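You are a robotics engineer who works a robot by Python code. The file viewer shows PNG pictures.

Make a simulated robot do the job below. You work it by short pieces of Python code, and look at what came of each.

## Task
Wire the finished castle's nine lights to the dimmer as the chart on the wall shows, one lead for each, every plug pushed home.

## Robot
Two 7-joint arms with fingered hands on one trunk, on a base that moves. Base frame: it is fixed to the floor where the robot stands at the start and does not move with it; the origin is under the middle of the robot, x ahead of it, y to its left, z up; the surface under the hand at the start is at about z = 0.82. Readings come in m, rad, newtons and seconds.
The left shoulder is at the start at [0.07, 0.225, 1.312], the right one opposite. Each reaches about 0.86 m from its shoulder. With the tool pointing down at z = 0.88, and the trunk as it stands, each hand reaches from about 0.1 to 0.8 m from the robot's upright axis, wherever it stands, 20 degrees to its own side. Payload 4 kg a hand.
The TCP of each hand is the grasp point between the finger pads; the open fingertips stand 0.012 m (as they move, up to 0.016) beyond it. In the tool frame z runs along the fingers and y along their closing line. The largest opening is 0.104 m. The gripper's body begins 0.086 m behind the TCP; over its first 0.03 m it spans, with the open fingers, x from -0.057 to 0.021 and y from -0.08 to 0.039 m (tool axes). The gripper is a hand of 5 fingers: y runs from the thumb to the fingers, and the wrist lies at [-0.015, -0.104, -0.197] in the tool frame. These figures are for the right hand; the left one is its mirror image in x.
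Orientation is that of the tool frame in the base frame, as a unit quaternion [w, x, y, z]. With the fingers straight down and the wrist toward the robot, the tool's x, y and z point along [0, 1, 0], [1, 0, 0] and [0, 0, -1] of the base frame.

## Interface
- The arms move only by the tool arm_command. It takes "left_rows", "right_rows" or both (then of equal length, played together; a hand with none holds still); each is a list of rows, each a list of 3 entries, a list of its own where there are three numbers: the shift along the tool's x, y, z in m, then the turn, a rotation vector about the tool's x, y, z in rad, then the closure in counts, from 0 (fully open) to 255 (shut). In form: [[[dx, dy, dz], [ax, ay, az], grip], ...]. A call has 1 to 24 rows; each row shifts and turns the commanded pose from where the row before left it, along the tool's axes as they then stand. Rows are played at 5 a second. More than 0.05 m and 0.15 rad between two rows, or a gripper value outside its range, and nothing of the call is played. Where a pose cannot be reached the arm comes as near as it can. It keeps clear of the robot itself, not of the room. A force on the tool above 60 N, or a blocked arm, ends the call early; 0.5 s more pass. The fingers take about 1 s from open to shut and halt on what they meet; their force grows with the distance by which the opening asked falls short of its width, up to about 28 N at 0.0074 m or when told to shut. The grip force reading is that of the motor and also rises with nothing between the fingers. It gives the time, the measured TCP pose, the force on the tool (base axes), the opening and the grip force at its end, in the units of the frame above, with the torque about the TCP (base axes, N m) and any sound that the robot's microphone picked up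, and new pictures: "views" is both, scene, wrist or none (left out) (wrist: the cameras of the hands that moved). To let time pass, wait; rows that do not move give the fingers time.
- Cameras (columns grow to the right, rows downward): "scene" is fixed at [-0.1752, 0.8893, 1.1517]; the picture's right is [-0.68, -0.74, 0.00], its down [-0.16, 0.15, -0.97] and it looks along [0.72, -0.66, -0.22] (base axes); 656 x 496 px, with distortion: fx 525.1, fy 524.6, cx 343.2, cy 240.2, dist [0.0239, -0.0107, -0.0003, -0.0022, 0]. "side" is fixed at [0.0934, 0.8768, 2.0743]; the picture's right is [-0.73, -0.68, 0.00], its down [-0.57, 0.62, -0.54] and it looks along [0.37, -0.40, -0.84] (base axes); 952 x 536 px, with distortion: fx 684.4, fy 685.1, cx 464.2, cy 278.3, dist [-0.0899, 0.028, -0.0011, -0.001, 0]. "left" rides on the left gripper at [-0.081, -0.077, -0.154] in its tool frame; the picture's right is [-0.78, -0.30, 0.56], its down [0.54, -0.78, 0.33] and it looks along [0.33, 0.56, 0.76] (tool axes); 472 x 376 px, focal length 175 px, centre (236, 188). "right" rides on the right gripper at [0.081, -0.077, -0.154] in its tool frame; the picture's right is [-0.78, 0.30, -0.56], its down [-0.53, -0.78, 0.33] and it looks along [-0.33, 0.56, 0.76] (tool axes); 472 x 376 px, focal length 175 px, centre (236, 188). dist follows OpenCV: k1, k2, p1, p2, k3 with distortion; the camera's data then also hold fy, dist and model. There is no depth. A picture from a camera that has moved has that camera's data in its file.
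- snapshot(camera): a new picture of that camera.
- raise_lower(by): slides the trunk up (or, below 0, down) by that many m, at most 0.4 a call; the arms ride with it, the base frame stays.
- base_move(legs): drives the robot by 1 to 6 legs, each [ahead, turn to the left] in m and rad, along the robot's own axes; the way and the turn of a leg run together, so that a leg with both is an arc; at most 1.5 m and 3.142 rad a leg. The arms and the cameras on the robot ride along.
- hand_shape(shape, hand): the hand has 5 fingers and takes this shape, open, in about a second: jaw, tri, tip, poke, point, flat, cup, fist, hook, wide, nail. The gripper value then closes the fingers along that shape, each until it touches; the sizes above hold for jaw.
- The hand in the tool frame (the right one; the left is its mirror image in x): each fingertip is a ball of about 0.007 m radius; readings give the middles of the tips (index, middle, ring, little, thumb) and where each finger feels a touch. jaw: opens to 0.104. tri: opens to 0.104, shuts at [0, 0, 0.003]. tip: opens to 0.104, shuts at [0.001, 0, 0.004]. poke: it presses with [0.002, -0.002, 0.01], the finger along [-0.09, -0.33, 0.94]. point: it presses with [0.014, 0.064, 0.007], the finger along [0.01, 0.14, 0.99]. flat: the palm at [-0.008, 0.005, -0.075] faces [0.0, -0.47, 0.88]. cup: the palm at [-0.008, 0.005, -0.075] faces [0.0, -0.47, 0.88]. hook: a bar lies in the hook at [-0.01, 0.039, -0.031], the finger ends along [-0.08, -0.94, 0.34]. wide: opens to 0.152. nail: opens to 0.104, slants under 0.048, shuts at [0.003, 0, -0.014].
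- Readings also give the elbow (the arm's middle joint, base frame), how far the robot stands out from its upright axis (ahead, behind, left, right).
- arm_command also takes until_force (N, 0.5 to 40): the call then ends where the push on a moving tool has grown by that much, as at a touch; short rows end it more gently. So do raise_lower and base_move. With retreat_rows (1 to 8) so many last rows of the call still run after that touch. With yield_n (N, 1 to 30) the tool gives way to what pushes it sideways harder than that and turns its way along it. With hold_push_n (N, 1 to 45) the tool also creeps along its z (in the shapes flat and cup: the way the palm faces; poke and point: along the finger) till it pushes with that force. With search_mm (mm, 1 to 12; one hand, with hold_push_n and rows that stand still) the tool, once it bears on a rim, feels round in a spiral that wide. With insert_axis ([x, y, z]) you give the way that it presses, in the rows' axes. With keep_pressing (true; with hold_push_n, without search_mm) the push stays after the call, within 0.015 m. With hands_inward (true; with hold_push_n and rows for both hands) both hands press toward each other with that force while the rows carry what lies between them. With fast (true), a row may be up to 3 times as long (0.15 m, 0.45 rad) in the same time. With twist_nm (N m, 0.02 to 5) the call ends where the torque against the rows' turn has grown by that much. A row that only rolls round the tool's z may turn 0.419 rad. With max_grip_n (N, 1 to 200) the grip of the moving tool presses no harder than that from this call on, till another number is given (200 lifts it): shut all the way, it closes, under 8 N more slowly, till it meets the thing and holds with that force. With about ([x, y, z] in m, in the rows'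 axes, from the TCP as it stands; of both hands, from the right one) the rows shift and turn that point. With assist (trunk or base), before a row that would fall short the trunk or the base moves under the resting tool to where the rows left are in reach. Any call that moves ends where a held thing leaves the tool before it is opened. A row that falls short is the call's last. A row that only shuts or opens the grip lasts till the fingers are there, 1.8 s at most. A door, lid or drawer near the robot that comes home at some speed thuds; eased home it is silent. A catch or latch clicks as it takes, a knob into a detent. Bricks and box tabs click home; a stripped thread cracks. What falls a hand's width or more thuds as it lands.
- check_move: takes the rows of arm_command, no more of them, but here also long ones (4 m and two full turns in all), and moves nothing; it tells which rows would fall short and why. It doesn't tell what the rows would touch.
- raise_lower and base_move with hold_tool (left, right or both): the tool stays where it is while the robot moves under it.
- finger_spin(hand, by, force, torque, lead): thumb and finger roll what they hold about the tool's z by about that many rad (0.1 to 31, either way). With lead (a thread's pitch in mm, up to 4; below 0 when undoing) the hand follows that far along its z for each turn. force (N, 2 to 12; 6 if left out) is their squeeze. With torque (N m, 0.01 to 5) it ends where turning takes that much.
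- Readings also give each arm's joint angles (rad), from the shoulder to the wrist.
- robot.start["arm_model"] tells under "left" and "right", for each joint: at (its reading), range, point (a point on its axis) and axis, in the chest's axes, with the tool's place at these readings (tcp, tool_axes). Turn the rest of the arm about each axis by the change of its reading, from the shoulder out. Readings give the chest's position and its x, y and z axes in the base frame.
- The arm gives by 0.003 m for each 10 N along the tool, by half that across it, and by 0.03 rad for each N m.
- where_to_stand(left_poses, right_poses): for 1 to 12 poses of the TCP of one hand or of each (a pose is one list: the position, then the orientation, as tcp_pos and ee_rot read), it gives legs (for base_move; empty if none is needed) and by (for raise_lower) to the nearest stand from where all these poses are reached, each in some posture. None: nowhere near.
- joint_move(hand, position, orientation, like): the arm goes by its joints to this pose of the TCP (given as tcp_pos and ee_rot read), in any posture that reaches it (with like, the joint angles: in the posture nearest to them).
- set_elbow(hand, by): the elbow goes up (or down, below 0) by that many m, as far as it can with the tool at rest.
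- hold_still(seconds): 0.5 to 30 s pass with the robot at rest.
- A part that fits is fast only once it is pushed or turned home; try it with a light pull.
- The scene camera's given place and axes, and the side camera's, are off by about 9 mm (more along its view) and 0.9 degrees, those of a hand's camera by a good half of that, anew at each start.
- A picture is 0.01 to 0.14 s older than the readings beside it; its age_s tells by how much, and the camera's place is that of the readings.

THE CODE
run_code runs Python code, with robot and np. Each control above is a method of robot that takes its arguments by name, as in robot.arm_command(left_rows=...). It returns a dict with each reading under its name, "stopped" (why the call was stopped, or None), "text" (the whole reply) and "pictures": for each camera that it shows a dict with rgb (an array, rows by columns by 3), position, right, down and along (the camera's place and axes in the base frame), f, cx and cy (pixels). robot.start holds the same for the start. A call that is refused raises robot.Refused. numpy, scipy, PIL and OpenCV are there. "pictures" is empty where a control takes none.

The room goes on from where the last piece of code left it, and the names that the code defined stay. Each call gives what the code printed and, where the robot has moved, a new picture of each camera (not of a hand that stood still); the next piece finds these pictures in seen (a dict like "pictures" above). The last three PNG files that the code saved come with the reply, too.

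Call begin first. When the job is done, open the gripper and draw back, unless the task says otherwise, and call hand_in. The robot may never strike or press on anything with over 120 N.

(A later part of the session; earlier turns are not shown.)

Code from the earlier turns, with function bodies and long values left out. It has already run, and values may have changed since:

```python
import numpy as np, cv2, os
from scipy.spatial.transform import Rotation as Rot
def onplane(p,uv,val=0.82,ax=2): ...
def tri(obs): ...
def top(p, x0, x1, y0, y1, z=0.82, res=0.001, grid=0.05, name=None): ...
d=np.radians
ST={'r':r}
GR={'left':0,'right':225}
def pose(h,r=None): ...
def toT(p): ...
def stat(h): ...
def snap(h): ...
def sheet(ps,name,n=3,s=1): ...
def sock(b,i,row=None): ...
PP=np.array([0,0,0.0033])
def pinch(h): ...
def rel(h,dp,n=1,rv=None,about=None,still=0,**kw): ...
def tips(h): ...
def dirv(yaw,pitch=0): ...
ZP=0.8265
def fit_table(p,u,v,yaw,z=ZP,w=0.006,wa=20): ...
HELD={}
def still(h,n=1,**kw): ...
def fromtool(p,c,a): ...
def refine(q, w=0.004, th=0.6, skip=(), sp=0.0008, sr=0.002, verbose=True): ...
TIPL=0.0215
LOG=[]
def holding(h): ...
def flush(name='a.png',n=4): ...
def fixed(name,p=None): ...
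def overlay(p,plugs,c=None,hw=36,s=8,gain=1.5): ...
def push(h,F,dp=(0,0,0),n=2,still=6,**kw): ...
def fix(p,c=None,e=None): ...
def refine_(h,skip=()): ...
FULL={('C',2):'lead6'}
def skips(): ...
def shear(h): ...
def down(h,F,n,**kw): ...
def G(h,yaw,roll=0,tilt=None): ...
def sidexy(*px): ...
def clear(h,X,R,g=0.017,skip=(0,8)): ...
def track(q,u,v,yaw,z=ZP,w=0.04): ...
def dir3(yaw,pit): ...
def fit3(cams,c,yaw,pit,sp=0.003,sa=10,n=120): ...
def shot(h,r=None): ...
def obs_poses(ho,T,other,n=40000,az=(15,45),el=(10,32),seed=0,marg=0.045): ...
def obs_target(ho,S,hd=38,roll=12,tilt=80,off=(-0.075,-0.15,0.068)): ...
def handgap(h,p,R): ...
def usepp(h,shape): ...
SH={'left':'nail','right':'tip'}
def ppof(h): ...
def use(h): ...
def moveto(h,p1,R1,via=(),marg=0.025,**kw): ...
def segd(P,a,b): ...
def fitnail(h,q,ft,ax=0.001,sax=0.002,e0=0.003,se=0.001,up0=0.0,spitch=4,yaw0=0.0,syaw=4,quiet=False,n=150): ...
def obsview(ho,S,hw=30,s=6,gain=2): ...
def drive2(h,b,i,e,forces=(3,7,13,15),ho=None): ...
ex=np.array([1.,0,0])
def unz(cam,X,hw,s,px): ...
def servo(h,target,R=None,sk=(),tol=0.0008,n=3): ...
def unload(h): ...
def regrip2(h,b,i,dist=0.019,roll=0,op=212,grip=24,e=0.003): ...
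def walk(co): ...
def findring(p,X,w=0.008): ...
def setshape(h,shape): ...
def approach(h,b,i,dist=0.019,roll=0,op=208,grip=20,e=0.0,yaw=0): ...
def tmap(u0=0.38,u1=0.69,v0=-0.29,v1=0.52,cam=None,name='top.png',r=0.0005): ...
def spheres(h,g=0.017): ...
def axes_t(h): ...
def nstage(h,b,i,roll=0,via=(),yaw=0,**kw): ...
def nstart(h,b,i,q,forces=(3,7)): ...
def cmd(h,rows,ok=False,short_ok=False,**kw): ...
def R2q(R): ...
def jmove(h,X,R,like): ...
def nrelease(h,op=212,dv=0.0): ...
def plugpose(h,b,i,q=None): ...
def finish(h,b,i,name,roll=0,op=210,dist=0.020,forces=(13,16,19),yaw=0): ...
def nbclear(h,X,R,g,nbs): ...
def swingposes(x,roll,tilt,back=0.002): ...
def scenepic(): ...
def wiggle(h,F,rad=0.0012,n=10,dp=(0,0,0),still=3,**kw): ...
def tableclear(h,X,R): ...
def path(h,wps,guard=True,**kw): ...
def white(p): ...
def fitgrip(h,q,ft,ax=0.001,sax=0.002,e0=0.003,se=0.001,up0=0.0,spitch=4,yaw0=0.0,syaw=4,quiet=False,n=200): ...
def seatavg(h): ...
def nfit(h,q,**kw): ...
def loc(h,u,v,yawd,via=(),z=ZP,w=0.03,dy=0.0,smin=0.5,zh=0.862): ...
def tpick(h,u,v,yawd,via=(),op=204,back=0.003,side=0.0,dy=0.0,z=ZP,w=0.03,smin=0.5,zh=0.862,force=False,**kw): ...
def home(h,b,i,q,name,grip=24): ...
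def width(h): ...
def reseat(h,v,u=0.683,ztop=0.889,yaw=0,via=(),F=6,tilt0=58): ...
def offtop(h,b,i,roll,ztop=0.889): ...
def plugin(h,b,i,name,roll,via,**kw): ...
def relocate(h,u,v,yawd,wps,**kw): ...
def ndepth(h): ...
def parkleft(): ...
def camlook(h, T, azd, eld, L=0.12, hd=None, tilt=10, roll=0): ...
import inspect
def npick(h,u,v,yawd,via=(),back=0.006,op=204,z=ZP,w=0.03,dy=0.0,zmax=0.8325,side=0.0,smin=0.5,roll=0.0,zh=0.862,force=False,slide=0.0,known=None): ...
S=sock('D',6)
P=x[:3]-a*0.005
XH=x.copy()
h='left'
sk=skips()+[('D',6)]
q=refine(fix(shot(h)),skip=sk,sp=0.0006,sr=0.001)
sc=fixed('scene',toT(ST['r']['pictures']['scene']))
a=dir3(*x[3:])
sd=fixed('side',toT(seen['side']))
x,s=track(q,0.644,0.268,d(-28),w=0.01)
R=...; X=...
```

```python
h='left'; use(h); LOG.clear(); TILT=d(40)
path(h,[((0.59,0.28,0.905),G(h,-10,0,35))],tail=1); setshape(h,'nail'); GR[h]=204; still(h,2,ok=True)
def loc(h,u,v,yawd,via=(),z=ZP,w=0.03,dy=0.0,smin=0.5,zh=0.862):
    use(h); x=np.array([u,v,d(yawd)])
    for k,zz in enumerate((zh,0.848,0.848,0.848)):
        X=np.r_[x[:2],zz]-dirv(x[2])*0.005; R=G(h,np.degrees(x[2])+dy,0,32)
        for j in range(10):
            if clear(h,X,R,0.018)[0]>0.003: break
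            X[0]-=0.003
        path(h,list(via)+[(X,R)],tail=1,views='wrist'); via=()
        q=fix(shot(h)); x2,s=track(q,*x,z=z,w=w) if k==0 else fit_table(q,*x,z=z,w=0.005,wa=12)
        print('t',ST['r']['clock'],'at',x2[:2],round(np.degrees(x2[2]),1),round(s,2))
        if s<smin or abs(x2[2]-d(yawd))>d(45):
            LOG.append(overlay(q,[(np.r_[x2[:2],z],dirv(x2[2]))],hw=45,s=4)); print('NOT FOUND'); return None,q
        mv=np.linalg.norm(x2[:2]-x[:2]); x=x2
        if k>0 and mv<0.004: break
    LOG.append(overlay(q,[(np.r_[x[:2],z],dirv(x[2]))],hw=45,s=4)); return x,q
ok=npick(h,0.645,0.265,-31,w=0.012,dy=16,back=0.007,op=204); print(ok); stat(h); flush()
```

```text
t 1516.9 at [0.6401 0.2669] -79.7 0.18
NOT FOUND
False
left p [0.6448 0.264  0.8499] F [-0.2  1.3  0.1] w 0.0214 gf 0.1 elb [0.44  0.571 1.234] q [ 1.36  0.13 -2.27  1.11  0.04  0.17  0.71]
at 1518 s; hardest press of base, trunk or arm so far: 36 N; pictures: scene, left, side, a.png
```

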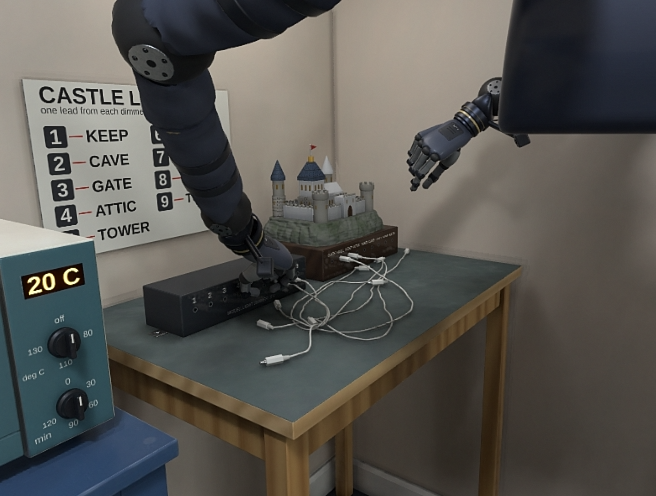

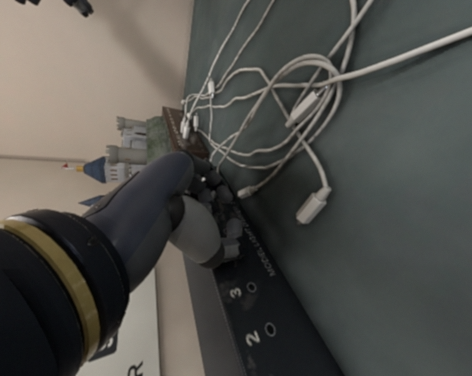

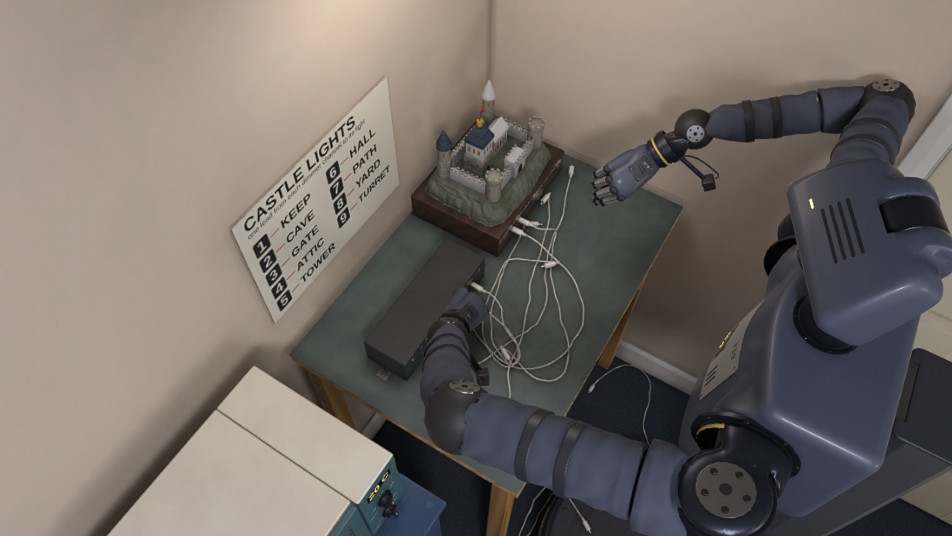

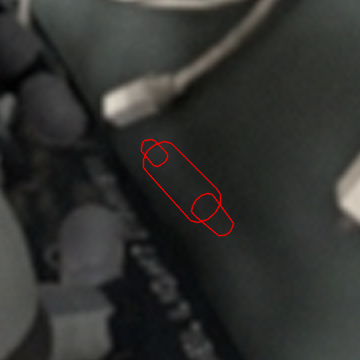

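```python
q=refine(fix(snap(h)),skip=skips(),sp=0.0006,sr=0.001)
P0=onplane(q,(244,193),ZP); print(P0)
x,s=track(q,P0[0],P0[1],d(10),w=0.012); print(x[:2],np.degrees(x[2]),s)
top(q,0.5,0.68,0.17,0.36,z=0.825,res=0.0003,grid=0.02,name='a.png')
for tl in (40,48):
    for yw in (-10,0,10,20):
        X=np.r_[x[:2],0.8284]-dirv(x[2])*0.007; R=G(h,yw,0,tl); print(tl,yw,clear(h,X,R,0.018),nbclear(h,X,R,0.018,[('D',7),('D',8)]),nbclear(h,X+[-0.003,0,0.015],R,0.018,[('D',7),('D',8)]))
```

```text
rings [('D', 2), ('D', 3)] shift mm [ 0.  -0.3  0.1] res 0.15
[0.6401 0.2319 0.8265]
[0.6384 0.2337] -39.16312414774414 0.8366114402265195
40 -10 (0.0096, 'dimmer', 7) [np.float64(-4.0), np.float64(10.2)] [np.float64(0.5), np.float64(14.3)]
40 0 (0.0045, 'dimmer', 7) [np.float64(-6.0), np.float64(10.4)] [np.float64(-1.9), np.float64(9.4)]
40 10 (-0.0002, 'dimmer', 7) [np.float64(-7.4), np.float64(8.7)] [np.float64(-2.2), np.float64(4.6)]
40 20 (-0.0043, 'dimmer', 7) [np.float64(-8.9), np.float64(6.6)] [np.float64(-4.5), np.float64(0.2)]
48 -10 (0.0143, 'dimmer', 9) [np.float64(-3.6), np.float64(12.7)] [np.float64(2.4), np.float64(15.0)]
48 0 (0.0125, 'dimmer', 7) [np.float64(-4.5), np.float64(11.0)] [np.float64(-0.9), np.float64(10.7)]
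48 10 (0.0077, 'dimmer', 7) [np.float64(-6.2), np.float64(11.2)] [np.float64(-2.3), np.float64(5.9)]
48 20 (0.0032, 'dimmer', 7) [np.float64(-7.4), np.float64(8.3)] [np.float64(-3.2), np.float64(0.2)]
at 1522 s; hardest press of base, trunk or arm so far: 36 N; pictures: a.png
```

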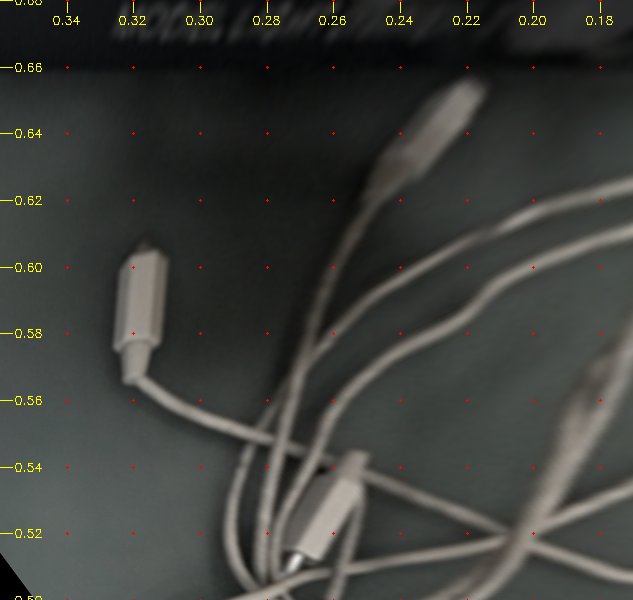

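```python
def room(h,X,R,g=0.018):
    nb=nbclear(h,X,R,g,list(FULL)); return min(clear(h,X,R,g)[0],min(nb)/1000)
def bestdy(h,x,back,rng=range(-28,29,4)):
    out=[]
    for dy in rng:
        X=np.r_[x[:2],0.8284]-dirv(x[2])*back; R=G(h,np.degrees(x[2])+dy,0)
        c=min(room(h,X,R),room(h,X+[0,0,0.01],R)); out.append((min(c,0.002)-abs(dy)*0.00003,dy,c))
    return max(out)[1:]
def npick2(h,u,v,yawd,via=(),back=0.006,w=0.02,dy0=0,z=ZP,zh=0.862,smin=0.5,rng=range(-28,29,4),**kw):
    use(h); GR[h]=kw.get('op',204); x,q=loc(h,u,v,yawd,via,z,w,dy0,smin,zh)
    if x is None: return False
    dy,c=bestdy(h,x,back,rng); print('  dy',dy,'room %.1f'%(c*1000))
    if c<-0.002: print('NO ROOM'); return False
    return npick(h,x[0],x[1],np.degrees(x[2]),back=back,dy=dy,known=True,force=True,**kw)
print(bestdy(h,x,0.007))
LOG.clear()
dy,c=bestdy(h,x,0.007)
if c>-0.002:
    path(h,[(np.r_[x[:2],0.85]-dirv(x[2])*0.016,G(h,np.degrees(x[2])+dy,0))],tail=1,views='wrist'); q=fix(shot(h))
    x,s=track(q,*x,w=0.012); dy,c=bestdy(h,x,0.007); print(x[:2],np.degrees(x[2]),s,dy,c)
    if s>0.5 and c>-0.002: print(npick(h,x[0],x[1],np.degrees(x[2]),back=0.007,dy=dy,known=True,force=True))
stat(h); flush()
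```

```text
(4, -0.0019)
[0.6396 0.2322] -40.722925262424006 0.791431091339573 8 -0.0018
STOPPED left stopped in row 5 (left hand): the force on the tool changed by as much as was asked; the commanded pose now lies on the row's line, as far along as the tool got
  touch [0.6328 0.2375 0.8294]
  tips [-0.0032  0.0182 -0.013  -0.003  -0.0183 -0.0162] w 0.0211 gf 0.1 touch [None, None, None, None, [0.0056, -0.0451, -0.0148]] F [-3.3  1.2  2.4]
  tips [-0.0028  0.0107 -0.0133 -0.0016 -0.0131 -0.0156] w 0.0068 gf 5.7 touch [[-0.0017, 0.0048, -0.0091], None, None, None, [-0.0013, -0.0071, -0.0108]] F [-1.5  0.3  2.2]
  z 0.8289 depth 0.004499999999999999
  tips [-0.003   0.0084 -0.013  -0.0028 -0.0126 -0.0149] w 0.0051 gf 4.9 touch [[-0.0009, 0.0036, -0.0094], None, None, None, [-0.0007, -0.0071, -0.0096]] F [-0.4 -0.   0.8]
True
left p [0.6424 0.2309 0.8296] F [-0.4 -0.   0.8] w 0.0051 gf 4.9 elb [0.425 0.55  1.18 ] q [ 1.18  0.08 -2.1   0.84 -0.11  0.46  0.41]
at 1538 s; hardest press of base, trunk or arm so far: 36 N; pictures: scene, left, side, a.png
```

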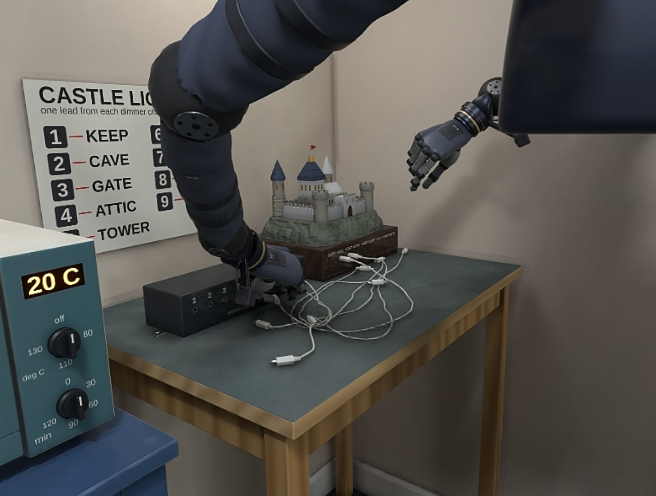

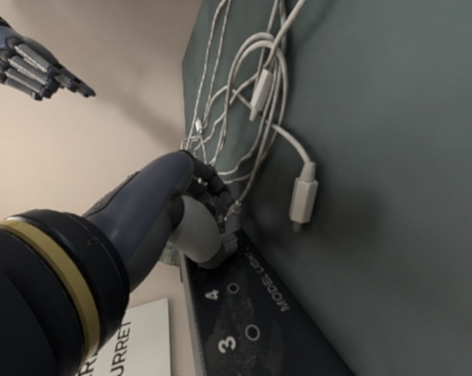

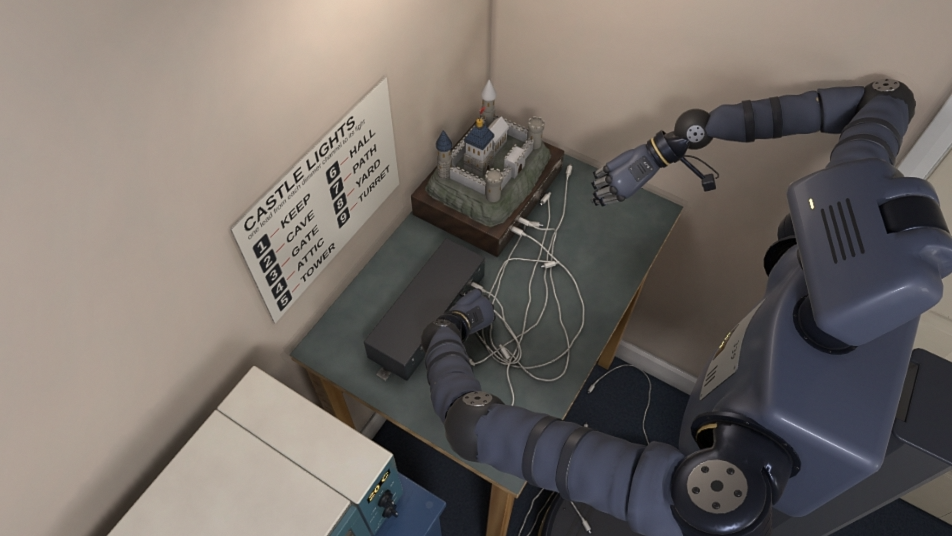

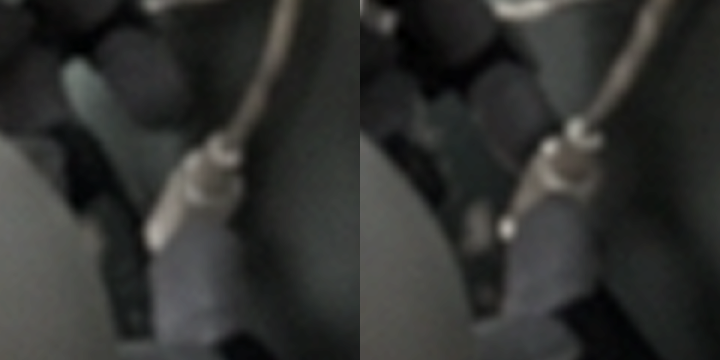

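```python
S=sock('D',6)
for tl in (15,20,25,30,35,40):
    o=[]
    for ro in (-25,-20,20,25):
        for dist in (0.018,0.023):
            X=S-[dist,0,0]+[0,0,0.002]; R=G(h,0,ro,tl); c=clear(h,X,R,0.0115); o.append('%5.1f(%2d)/%4.1f'%(c[0]*1000,c[2],nbclear(h,X,R,0.0115,[('D',7 if ro<0 else 5)])[0]))
    print(tl,' '.join(o))
print(np.round(spheres(h,0.0115),4)); print(ST['r']['left_fingertips'],PP)
```

```text
15   6.3( 5)/ 4.9   7.8( 6)/ 5.3   5.0( 5)/ 3.1   6.0( 6)/ 3.4  -9.0( 6)/ 1.7  -9.0( 6)/ 1.9  -9.0( 6)/ 4.1  -9.0( 6)/ 4.2
20   8.2( 5)/ 4.8   9.7( 6)/ 5.2   7.0( 5)/ 2.9   8.0( 6)/ 3.3  -9.0( 6)/ 1.6  -6.5( 6)/ 1.8  -9.0( 6)/ 4.0  -6.5( 6)/ 4.2
25   9.2( 9)/ 4.7  11.7( 6)/ 5.1   9.0( 5)/ 2.8  10.2( 6)/ 3.3  -8.5( 6)/ 1.4  -3.5( 6)/ 1.8  -8.5( 6)/ 4.0  -3.5( 6)/ 4.2
30   9.6( 9)/ 4.5  13.9( 6)/ 5.0   9.6( 9)/ 2.6  12.5( 6)/ 3.2  -5.4( 6)/ 1.3  -0.4( 6)/ 1.7  -5.4( 6)/ 3.9  -0.4( 6)/ 4.1
35  10.0( 9)/ 4.3  15.0( 9)/ 4.8  10.0( 9)/ 2.4  14.8( 6)/ 3.0  -2.2( 6)/ 1.1   2.8( 6)/ 1.6  -2.2( 6)/ 3.7   2.8( 6)/ 4.1
40  10.1( 8)/ 4.1  15.1( 8)/ 4.7  10.1( 8)/ 2.2  15.1( 8)/ 2.9   1.1( 6)/ 0.9   6.1( 6)/ 1.5   1.1( 6)/ 3.5   6.1( 6)/ 4.0
[[-0.003   0.0115 -0.014   0.0075]
 [-0.003   0.0315 -0.021   0.0095]
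 [-0.005   0.042  -0.04    0.009 ]
 [-0.008   0.022  -0.066   0.011 ]
 [-0.01    0.012  -0.085   0.014 ]
 [ 0.011   0.034  -0.036   0.009 ]
 [ 0.028   0.034  -0.038   0.009 ]
 [ 0.045   0.028  -0.048   0.009 ]
 [-0.002  -0.0115 -0.0148  0.008 ]
 [-0.002  -0.0315 -0.019   0.0105]
 [-0.003  -0.046  -0.05    0.014 ]
 [ 0.     -0.045  -0.08    0.02  ]
 [ 0.017  -0.01   -0.11    0.03  ]
 [ 0.015  -0.06   -0.15    0.038 ]
 [ 0.015  -0.104  -0.197   0.042 ]
 [ 0.04    0.025  -0.075   0.014 ]]
[[-0.003, 0.0084, -0.013], [0.0093, -0.0025, -0.0596], [0.0246, -0.0049, -0.0651], [0.0373, -0.0053, -0.0704], [-0.0028, -0.0126, -0.0149]] [-0.0025 -0.0003 -0.014 ]
at 1538 s; hardest press of base, trunk or arm so far: 36 N; pictures: none, as the robot has not moved
```

```python
LOG.clear(); X=pinch(h)
path(h,[(X+[-0.012,0.012,0],None,0.008),((0.612,0.28,0.838),G(h,0,-3,38),0.012),((0.612,0.28,0.833),None,0.005)],tail=1,ok=True); tips(h)
down(h,3,3); GR[h]=206; down(h,1,3); TILT=d(20); use(h)
rel(h,(0,0,0.006),n=1,ok=True); X=pinch(h); path(h,[(X+[0,0,0.004],G(h,0,-3))],tail=1,views='wrist'); q=fix(shot(h))
x,s=track(q,0.618,0.28,0,w=0.012); print(x[:2],np.degrees(x[2]),s); LOG.append(overlay(q,[(np.r_[x[:2],ZP],dirv(x[2]))],hw=45,s=4))
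if s>0.4:
    print(npick(h,x[0],x[1],np.degrees(x[2]),back=0.005,known=True,roll=-3,op=206))
    if holding(h): still(h,4,max_grip_n=24,ok=True); tips(h); print(ndepth(h))
stat(h); flush()
```

```text
tips [-0.003   0.0084 -0.013  -0.0022 -0.0128 -0.015 ] w 0.0051 gf 6.5 touch [[-0.0002, 0.0038, -0.0095], None, None, None, [-0.0012, -0.008, -0.0101]] F [0.6 0.6 0.3]
[0.62   0.2752] -4.445764881030263 0.7786195916269046
STOPPED left stopped in row 6 (left hand): the force on the tool changed by as much as was asked; the commanded pose now lies on the row's line, as far along as the tool got
  touch [0.6151 0.2761 0.8281]
  tips [-0.0019  0.0177 -0.0133 -0.0026 -0.0182 -0.0153] w 0.0204 gf 0.1 touch [None, None, None, None, [-0.0092, -0.0203, -0.0082]] F [ 0.1 -0.2  3.1]
  tips [-0.0042  0.0099 -0.0142 -0.003  -0.0129 -0.0161] w 0.0075 gf 3.4 touch [[-0.0049, 0.0062, -0.0111], None, None, None, [-0.0032, -0.007, -0.0122]] F [-1.3  0.1  3.8]
  z 0.8276 depth 0.0034999999999999996
  tips [-0.0037  0.0084 -0.0131 -0.0039 -0.0134 -0.0153] w 0.006 gf 5.5 touch [[-0.0033, 0.004, -0.0128], None, None, None, [-0.0018, -0.0063, -0.0121]] F [-0.7  0.6  0.1]
True
  tips [-0.0038  0.0091 -0.0143 -0.0039 -0.0134 -0.0153] w 0.006 gf 10.7 touch [[-0.002, 0.0037, -0.011], None, None, None, [-0.0013, -0.0073, -0.0127]] F [-0.2  0.   0.7]
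0.0029500000000000004
left p [0.6204 0.2759 0.8254] F [-0.2  0.   0.7] w 0.006 gf 10.7 elb [0.443 0.555 1.238] q [ 1.38  0.08 -2.41  1.1   0.38  0.19  0.73]
at 1562 s; hardest press of base, trunk or arm so far: 36 N; pictures: scene, left, side, a.png
```

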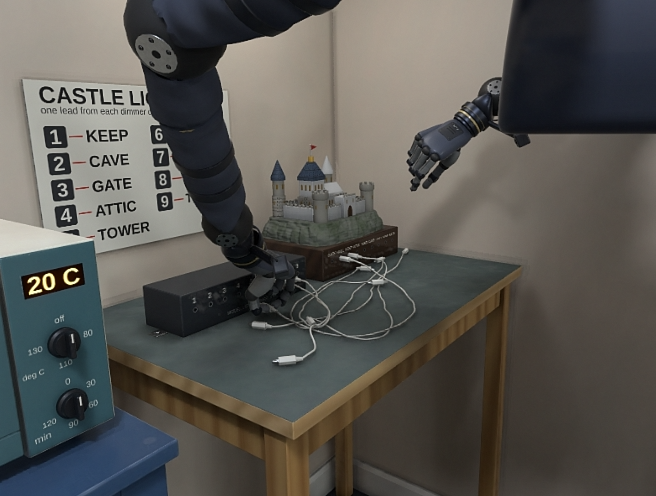

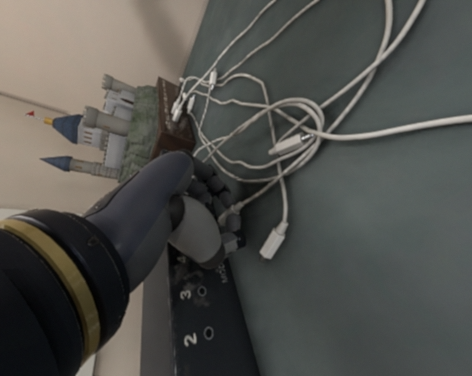

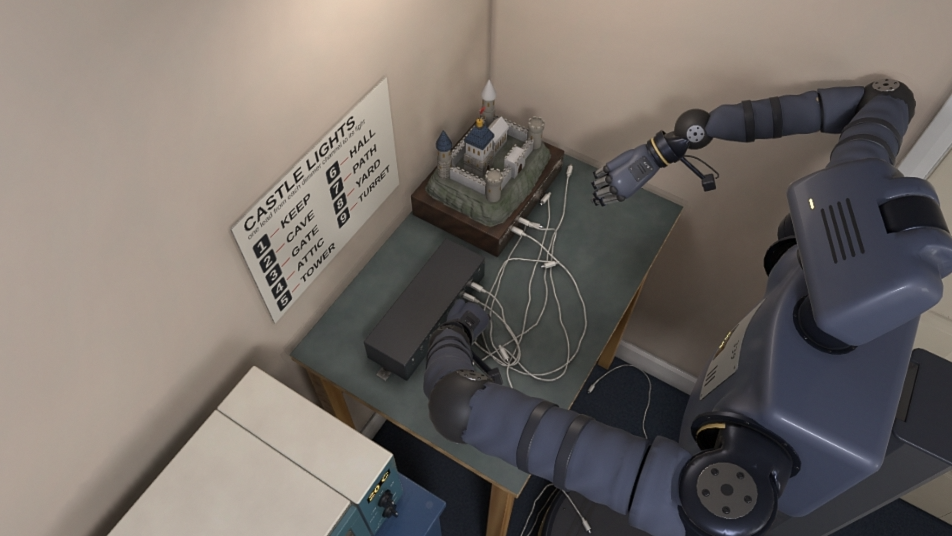

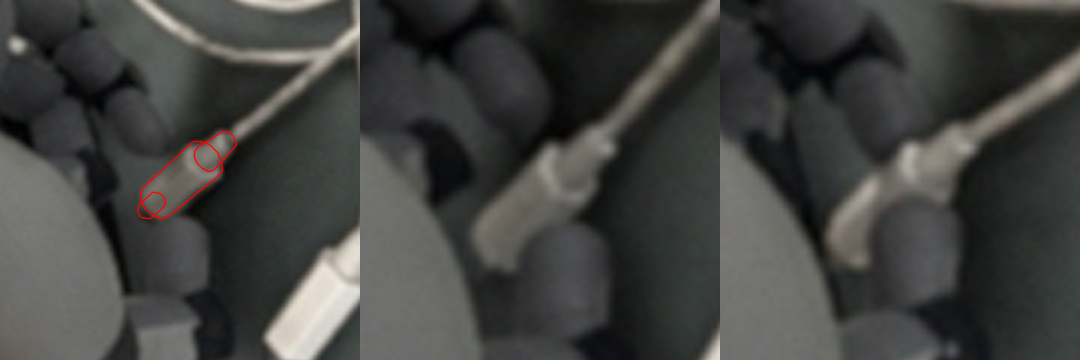

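```python
LOG.clear(); still(h,1,max_grip_n=16,ok=True)
q=nstage(h,'D',6,roll=-20,via=[((0.612,0.272,0.86),G(h,0,-10),0.015)])
print(ST['fit']); stat(h); flush()
```

```text
tips [-0.0039  0.0088 -0.0131 -0.0039 -0.0134 -0.0153] w 0.0054 gf 7.4 touch [[-0.0021, 0.0036, -0.0107], None, None, None, [-0.003, -0.0087, -0.012]] F [-0.   0.3  0.4]
rings [('D', 3), ('D', 4)] shift mm [-0.1 -0.5  0.8] res 0.21
  nailfit: ax 6.3 e 1.1 yaw -1.1 noseup 6.0 score 30.5
t 1569.8 tip-sock [-7.4  2.8  5.2]
rings [('D', 3), ('D', 4)] shift mm [-0.8 -1.1 -0.3] res 0.15
  nailfit: ax 6.6 e 1.1 yaw -0.8 noseup 5.1 score 30.2
t 1571.9 tip-sock [-3.5 -0.9 -0. ] axis [ 1.    -0.014 -0.014]
  tips [-0.0039  0.0088 -0.0131 -0.0039 -0.0134 -0.0153] w 0.0054 gf 6.6 touch [[-0.0026, 0.0044, -0.0111], None, None, None, [-0.0017, -0.0071, -0.012]] F [-0.2 -0.8  0.1]
(np.float64(0.006590957120760732), np.float64(0.001091140850632945), np.float64(-0.8078983987778631), np.float64(5.092436668130029), np.float64(30.214815426113688))
left p [0.6366 0.235  0.8517] F [-0.2 -0.8  0.1] w 0.0054 gf 6.6 elb [0.431 0.56  1.2  ] q [ 1.24  0.11 -2.2   0.9   0.36  0.47  0.76]
at 1572 s; hardest press of base, trunk or arm so far: 36 N; pictures: scene, left, side, a.png
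```

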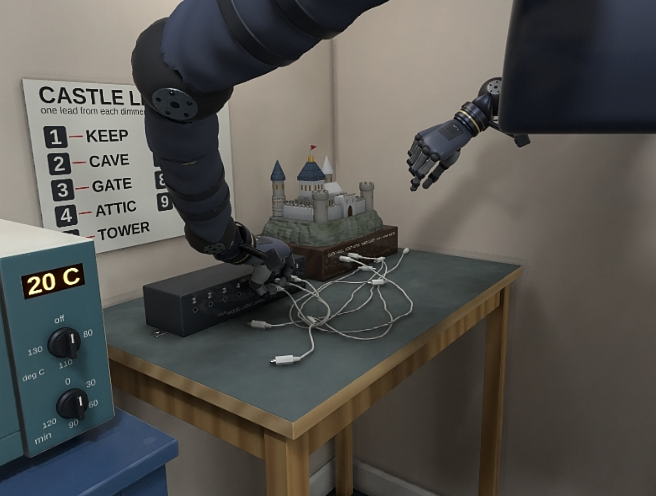

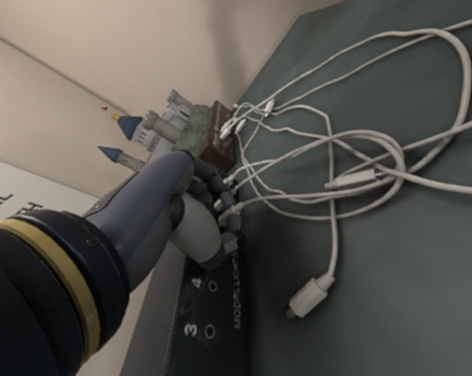

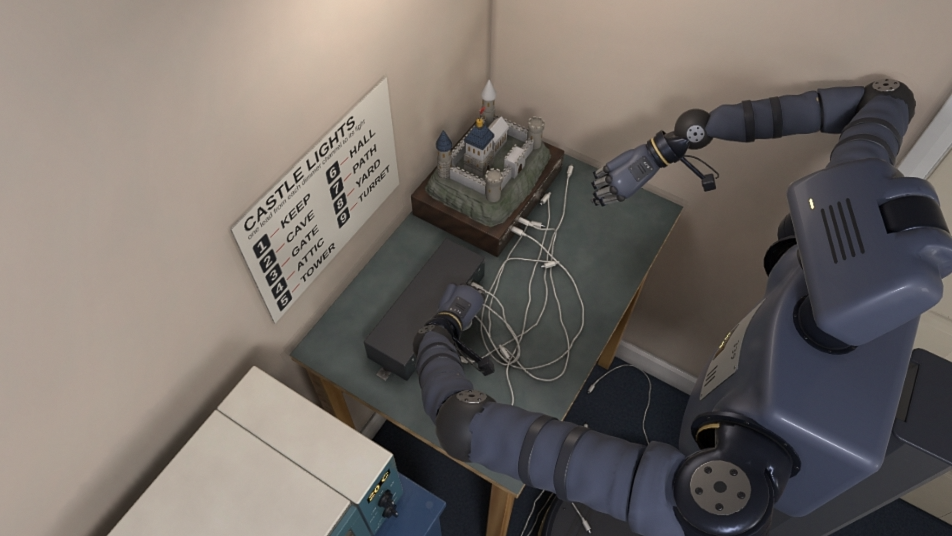

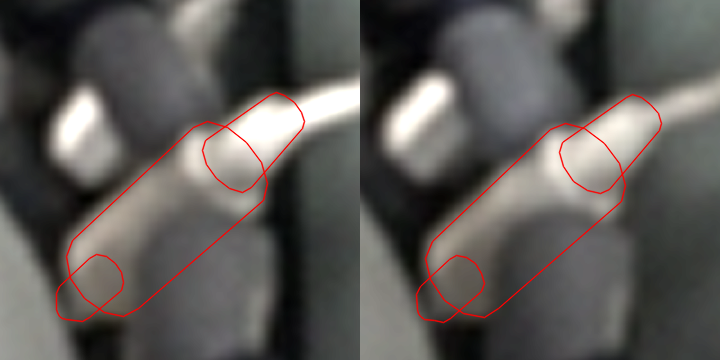

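```python
LOG.clear()
sn,q=home(h,'D',6,q,'lead6'); print(sn)
if sn:
    nrelease(h); plugpose(h,'D',6)
stat(h); flush()
```

```text
pre [-1.7 -0.6 -1.4]
  pre [-2.   0.9  0.1]
  tips [-0.0074  0.0085 -0.0131 -0.003  -0.0132 -0.0141] w 0.0042 gf 16.3 touch [[-0.0035, 0.0032, -0.0092], None, [0.028, 0.0076, -0.0374], None, [-0.0016, -0.0081, -0.0108]] F [-2.7 -0.5  1.9]
  mean F [-1.4084  0.037   1.02  ]
  nailfit: ax 5.4 e 1.7 yaw 0.9 noseup 9.3 score 35.9
t 1582.0 F 3 rigid [4.1 1.3 0.5] refit tip [2.3 1.5 1.7] centre [-19.2   1.8   0.3] pinch -23.4
  tips [-0.0039  0.0076 -0.0131 -0.0042 -0.0132 -0.0138] w 0.0041 gf 16.5 touch [[-0.0009, 0.004, -0.0091], None, [0.028, 0.0095, -0.0345], None, [-0.0018, -0.0072, -0.0105]] F [-5.9  0.2  3.9]
  mean F [-6.0111 -0.2784  4.54  ]
  nailfit: ax 4.8 e 1.0 yaw -4.5 noseup 11.7 score 37.7
t 1585.4 F 6 rigid [ 2.8 -1.4  2.2] refit tip [2.7 1.3 3.1] centre [-18.7  -0.5   1.5] pinch -22.8
NOT IN
False
left p [0.6442 0.2336 0.8521] F [-5.9  0.2  3.9] w 0.0041 gf 16.5 elb [0.432 0.552 1.196] q [ 1.23  0.08 -2.21  0.83  0.36  0.51  0.78]
at 1586 s; hardest press of base, trunk or arm so far: 36 N; pictures: scene, left, side, a.png
```

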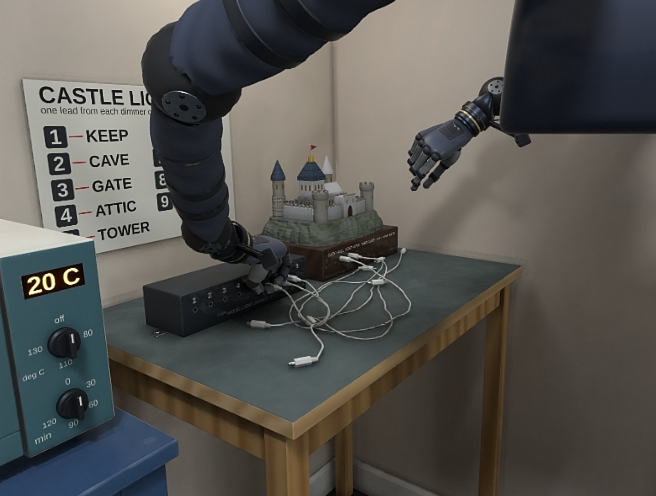

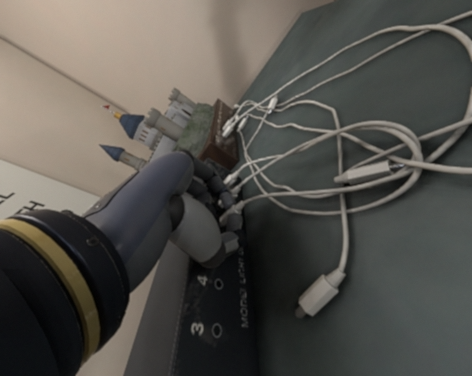

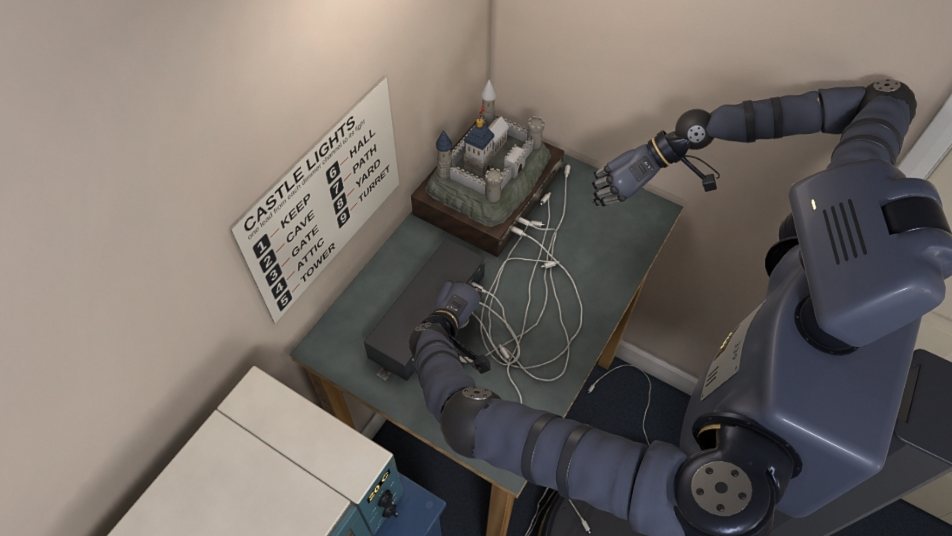

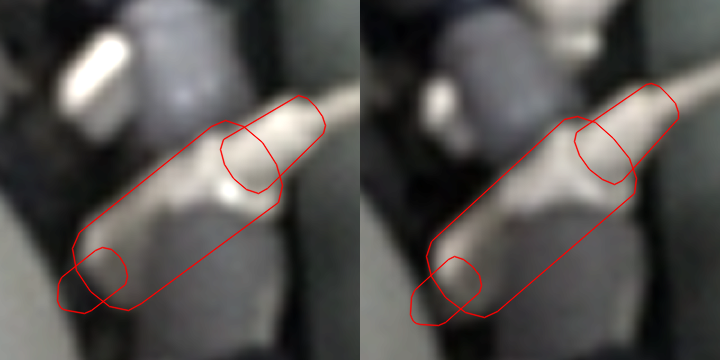

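```python
_sph_prev=spheres
def spheres(h,g=0.017):
    S_=_sph_prev(h,g)
    if SH[h]=='nail':
        s=1 if h=='left' else -1
        S_=np.r_[S_,[[0.010*s,0.008,-0.039,0.008],[0.027*s,0.008,-0.043,0.008],[0.041*s,0.006,-0.052,0.008]]]
    return S_
S=sock('D',6); print('now',clear(h,q['tp']+q['tR']@PP,q['tR'],0.0115))
for tl in (20,25,30,35): print(tl,[clear(h,S-[dd,0,-0.001],G(h,0,ro,tl),0.0115) for dd in (0.016,0.022) for ro in (-20,-30)])
def tiltin(h,deg,F=3,n=8,dp=(0,0,0)):
    R=pose(h)[1]; s=1 if h=='left' else -1
    rv=np.array([0,1.,0])*d(deg)/n; z1=R@Rot.from_rotvec(rv*n).apply([0,0,1.])
    if (z1[0]-R[0,2])*deg<0: rv=-rv
    rows=[[(R.T@np.array(dp)/n).tolist(),rv.tolist(),GR[h]]]*n+[[[0,0,0],[0,0,0],GR[h]]]*4
    r=cmd(h,rows,hold_push_n=F,insert_axis=(R.T@ex).tolist(),about=PP.tolist(),ok=True,views='wrist'); tips(h); return r
LOG.clear(); tiltin(h,18,dp=(0,0,-0.0005))
sk=skips()+[('D',6)]; q=refine_(h,sk); f=ST['fit']
nfit(h,q,ax=f[0],sax=0.002,up0=f[3]-10,spitch=10,yaw0=0,syaw=5,e0=f[1]); c,a=fromtool(q,*HELD[h]); print('tip',np.round((c+a*TIPL-S)*1000,1),'centre',np.round((c-S)*1000,1),a,'pinch',np.round((q['tp']+q['tR']@PP-S)*1000,1)); stat(h); flush()
```

```text
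now (0.0034, 'dimmer', 17)
20 [(0.003, 'dimmer', 17), (0.0016, 'dimmer', 17), (0.0038, 'dimmer', 17), (0.0025, 'dimmer', 17)]
25 [(0.0044, 'dimmer', 17), (0.0029, 'dimmer', 17), (0.0065, 'dimmer', 17), (0.0052, 'dimmer', 17)]
30 [(0.0063, 'dimmer', 17), (0.0048, 'dimmer', 17), (0.0093, 'dimmer', 17), (0.0081, 'dimmer', 17)]
35 [(0.008, 'dimmer', 9), (0.0071, 'dimmer', 17), (0.0122, 'dimmer', 17), (0.0111, 'dimmer', 17)]
  tips [-0.0026  0.0089 -0.0132 -0.0019 -0.0126 -0.014 ] w 0.0039 gf 16.6 touch [[-0.0011, 0.0042, -0.009], None, None, None, [0.0, -0.0077, -0.0094]] F [-2.8 -2.4 -3.1]
  nailfit: ax 4.9 e 1.3 yaw -3.8 noseup 4.8 score 35.0
tip [2.3 2.6 3.7] centre [-18.3  -0.4  -1.7] [0.9585 0.1416 0.2475] pinch [-23.5  -2.4  -1.2]
left p [0.6478 0.2358 0.849 ] F [-2.8 -2.4 -3.1] w 0.0039 gf 16.6 elb [0.397 0.607 1.141] q [ 1.02  0.25 -1.78  1.08  0.27  0.15  0.29]
at 1594 s; hardest press of base, trunk or arm so far: 36 N; pictures: scene, left, side, a.png
```

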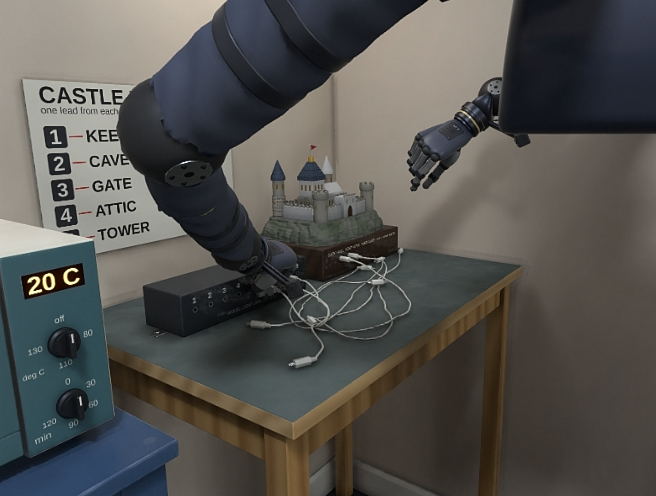

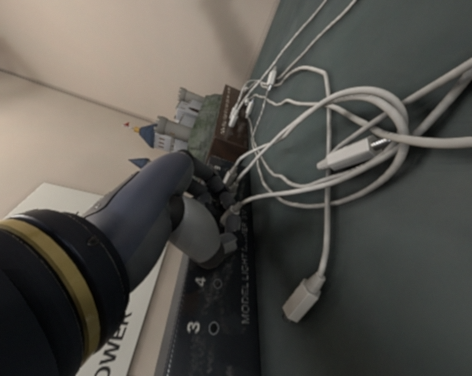

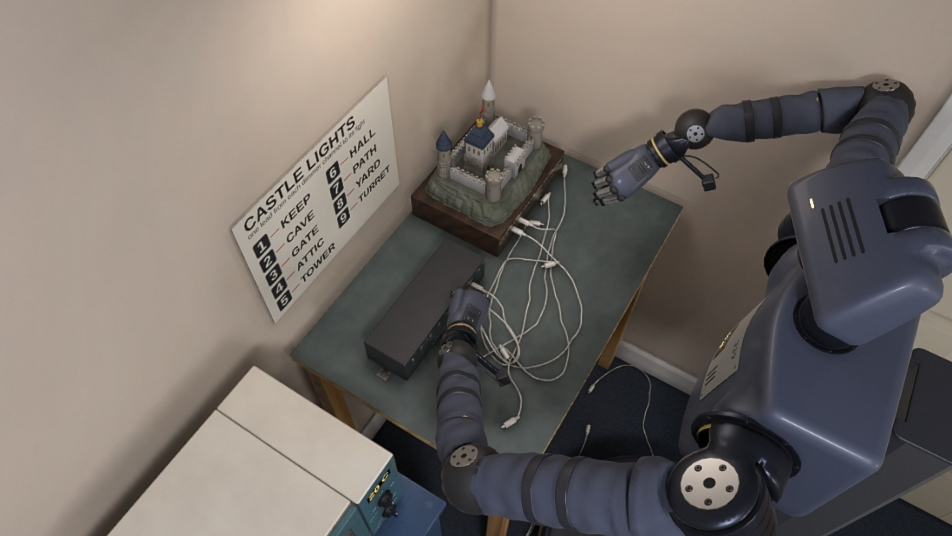

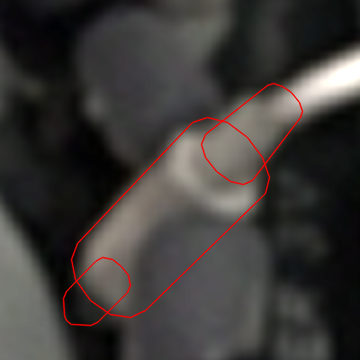

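```python
def refit(h,S,sk,sp=6):
    q=refine_(h,sk); f=ST['fit']; nfit(h,q,ax=f[0],sax=0.002,up0=f[3],spitch=sp,yaw0=f[2],syaw=5,e0=f[1]); c,a=fromtool(q,*HELD[h])
    print('t',ST['r']['clock'],'tip',np.round((c+a*TIPL-S)*1000,1),'centre',np.round((c-S)*1000,1),np.round(a,2),'pinch',np.round((q['tp']+q['tR']@PP-S)*1000,1),ST['r'].get('heard')); return q,c,a
LOG.clear()
push(h,3,(0,0.0015,0.003),n=3,still=3,max_grip_n=8); q,c,a=refit(h,S,sk,10)
if holding(h):
    wiggle(h,5,0.001,8,(0,-0.0005,-0.001),still=2); q,c,a=refit(h,S,sk,10)
stat(h); flush()
```

```text
tips [-0.004   0.0091 -0.0125 -0.002  -0.0129 -0.0154] w 0.0052 gf 8.3 touch [[0.0, 0.0038, -0.0089], None, None, None, [-0.0006, -0.0075, -0.0099]] F [-2.1 -1.1 -1.3]
  mean F [-2.6848 -0.5625 -2.1   ]
  nailfit: ax 3.1 e 2.1 yaw -6.8 noseup 5.7 score 34.3
t 1600.3 tip [1.2 5.3 5. ] centre [-19.2   1.1  -0.2] [0.95 0.19 0.24] pinch [-22.7  -0.5   1.7] None
  tips [-0.004   0.0091 -0.0125 -0.0029 -0.0134 -0.0161] w 0.0056 gf 8.2 touch [[-0.0011, 0.0036, -0.0089], None, None, None, [-0.0009, -0.008, -0.0103]] F [-3.9  0.2  0.1]
  mean F [-4.7494 -0.9185 -1.04  ]
  nailfit: ax 2.5 e 2.2 yaw -11.4 noseup 8.4 score 37.5
t 1604.3 tip [1.6 6.3 5.1] centre [-18.3   0.3  -0.4] [0.92 0.28 0.25] pinch [-21.   -1.4   1.8] None
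left p [0.65   0.2358 0.8533] F [-3.9  0.2  0.1] w 0.0056 gf 8.2 elb [0.396 0.604 1.143] q [ 1.02  0.25 -1.78  1.08  0.27  0.15  0.29]
at 1605 s; hardest press of base, trunk or arm so far: 36 N; pictures: scene, left, side, a.png
```

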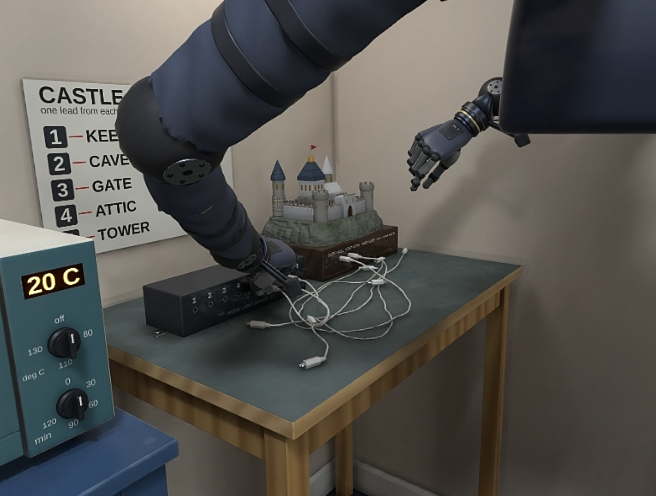

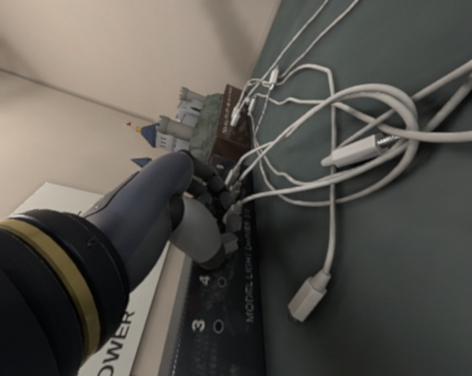

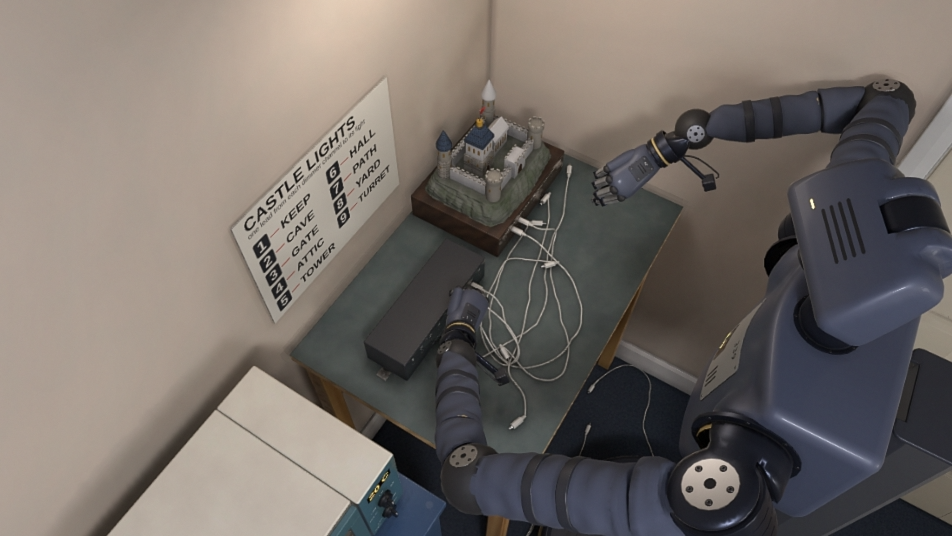

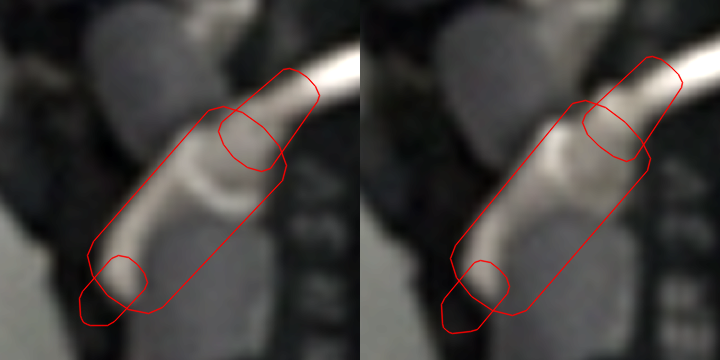

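```python
LOG.clear(); plugpose(h,'D',6,q)
sn=False
for F in (10,16,19):
    r=push(h,F,n=1,still=8,max_grip_n=24); q=refine_(h,sk); print('pinch',np.round((q['tp']+q['tR']@PP-S)*1000,1),r.get('heard')); plugpose(h,'D',6,q)
    if 'snap' in str(r.get('heard')): sn=True; break
    if not holding(h) or abs(shear(h))>0.009: break
if sn:
    FULL[('D',6)]='lead6'; nrelease(h); plugpose(h,'D',6)
stat(h); flush()
```

```text
D 6 front face -4.4 mm yaw -0.6 pitch 1.6 score 0.66
  tips [-0.004   0.0091 -0.0125 -0.0029 -0.0134 -0.0161] w 0.0047 gf 24.0 touch [[-0.0008, 0.0036, -0.0087], None, None, None, [-0.0013, -0.0084, -0.0079]] F [-7.8  1.   0.8]
  mean F [-8.592   0.5445 -0.64  ]
pinch [-18.3  -1.7   2.1] None
D 6 front face -2.6 mm yaw -0.3 pitch 1.5 score 0.66
  >> heard snap
  tips [-0.0041  0.0076 -0.0138 -0.0038 -0.0126 -0.015 ] w 0.0057 gf 23.7 touch [[0.0006, 0.0033, -0.0093], None, None, None, [-0.0023, -0.0072, -0.008]] F [-16.5   1.9   0.7]
  mean F [-13.0558   1.3736   0.41  ]
pinch [-15.1  -2.2   1.8] snap
D 6 front face -1.1 mm yaw -0.3 pitch 0.9 score 0.66
  tips [-0.0029  0.0178 -0.0149 -0.003  -0.017  -0.0147] w 0.0186 gf 0.0 touch None F [0.3 0.4 0.3]
D 6 front face -0.8 mm yaw -0.8 pitch 1.2 score 0.91
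left p [0.6278 0.2373 0.8954] F [-0.4 -0.1  0.5] w 0.0186 gf 0.1 elb [0.4   0.638 1.164] q [ 1.08  0.35 -1.77  1.32  0.28  0.01  0.31]
at 1621 s; hardest press of base, trunk or arm so far: 36 N; pictures: scene, left, side, a.png
```

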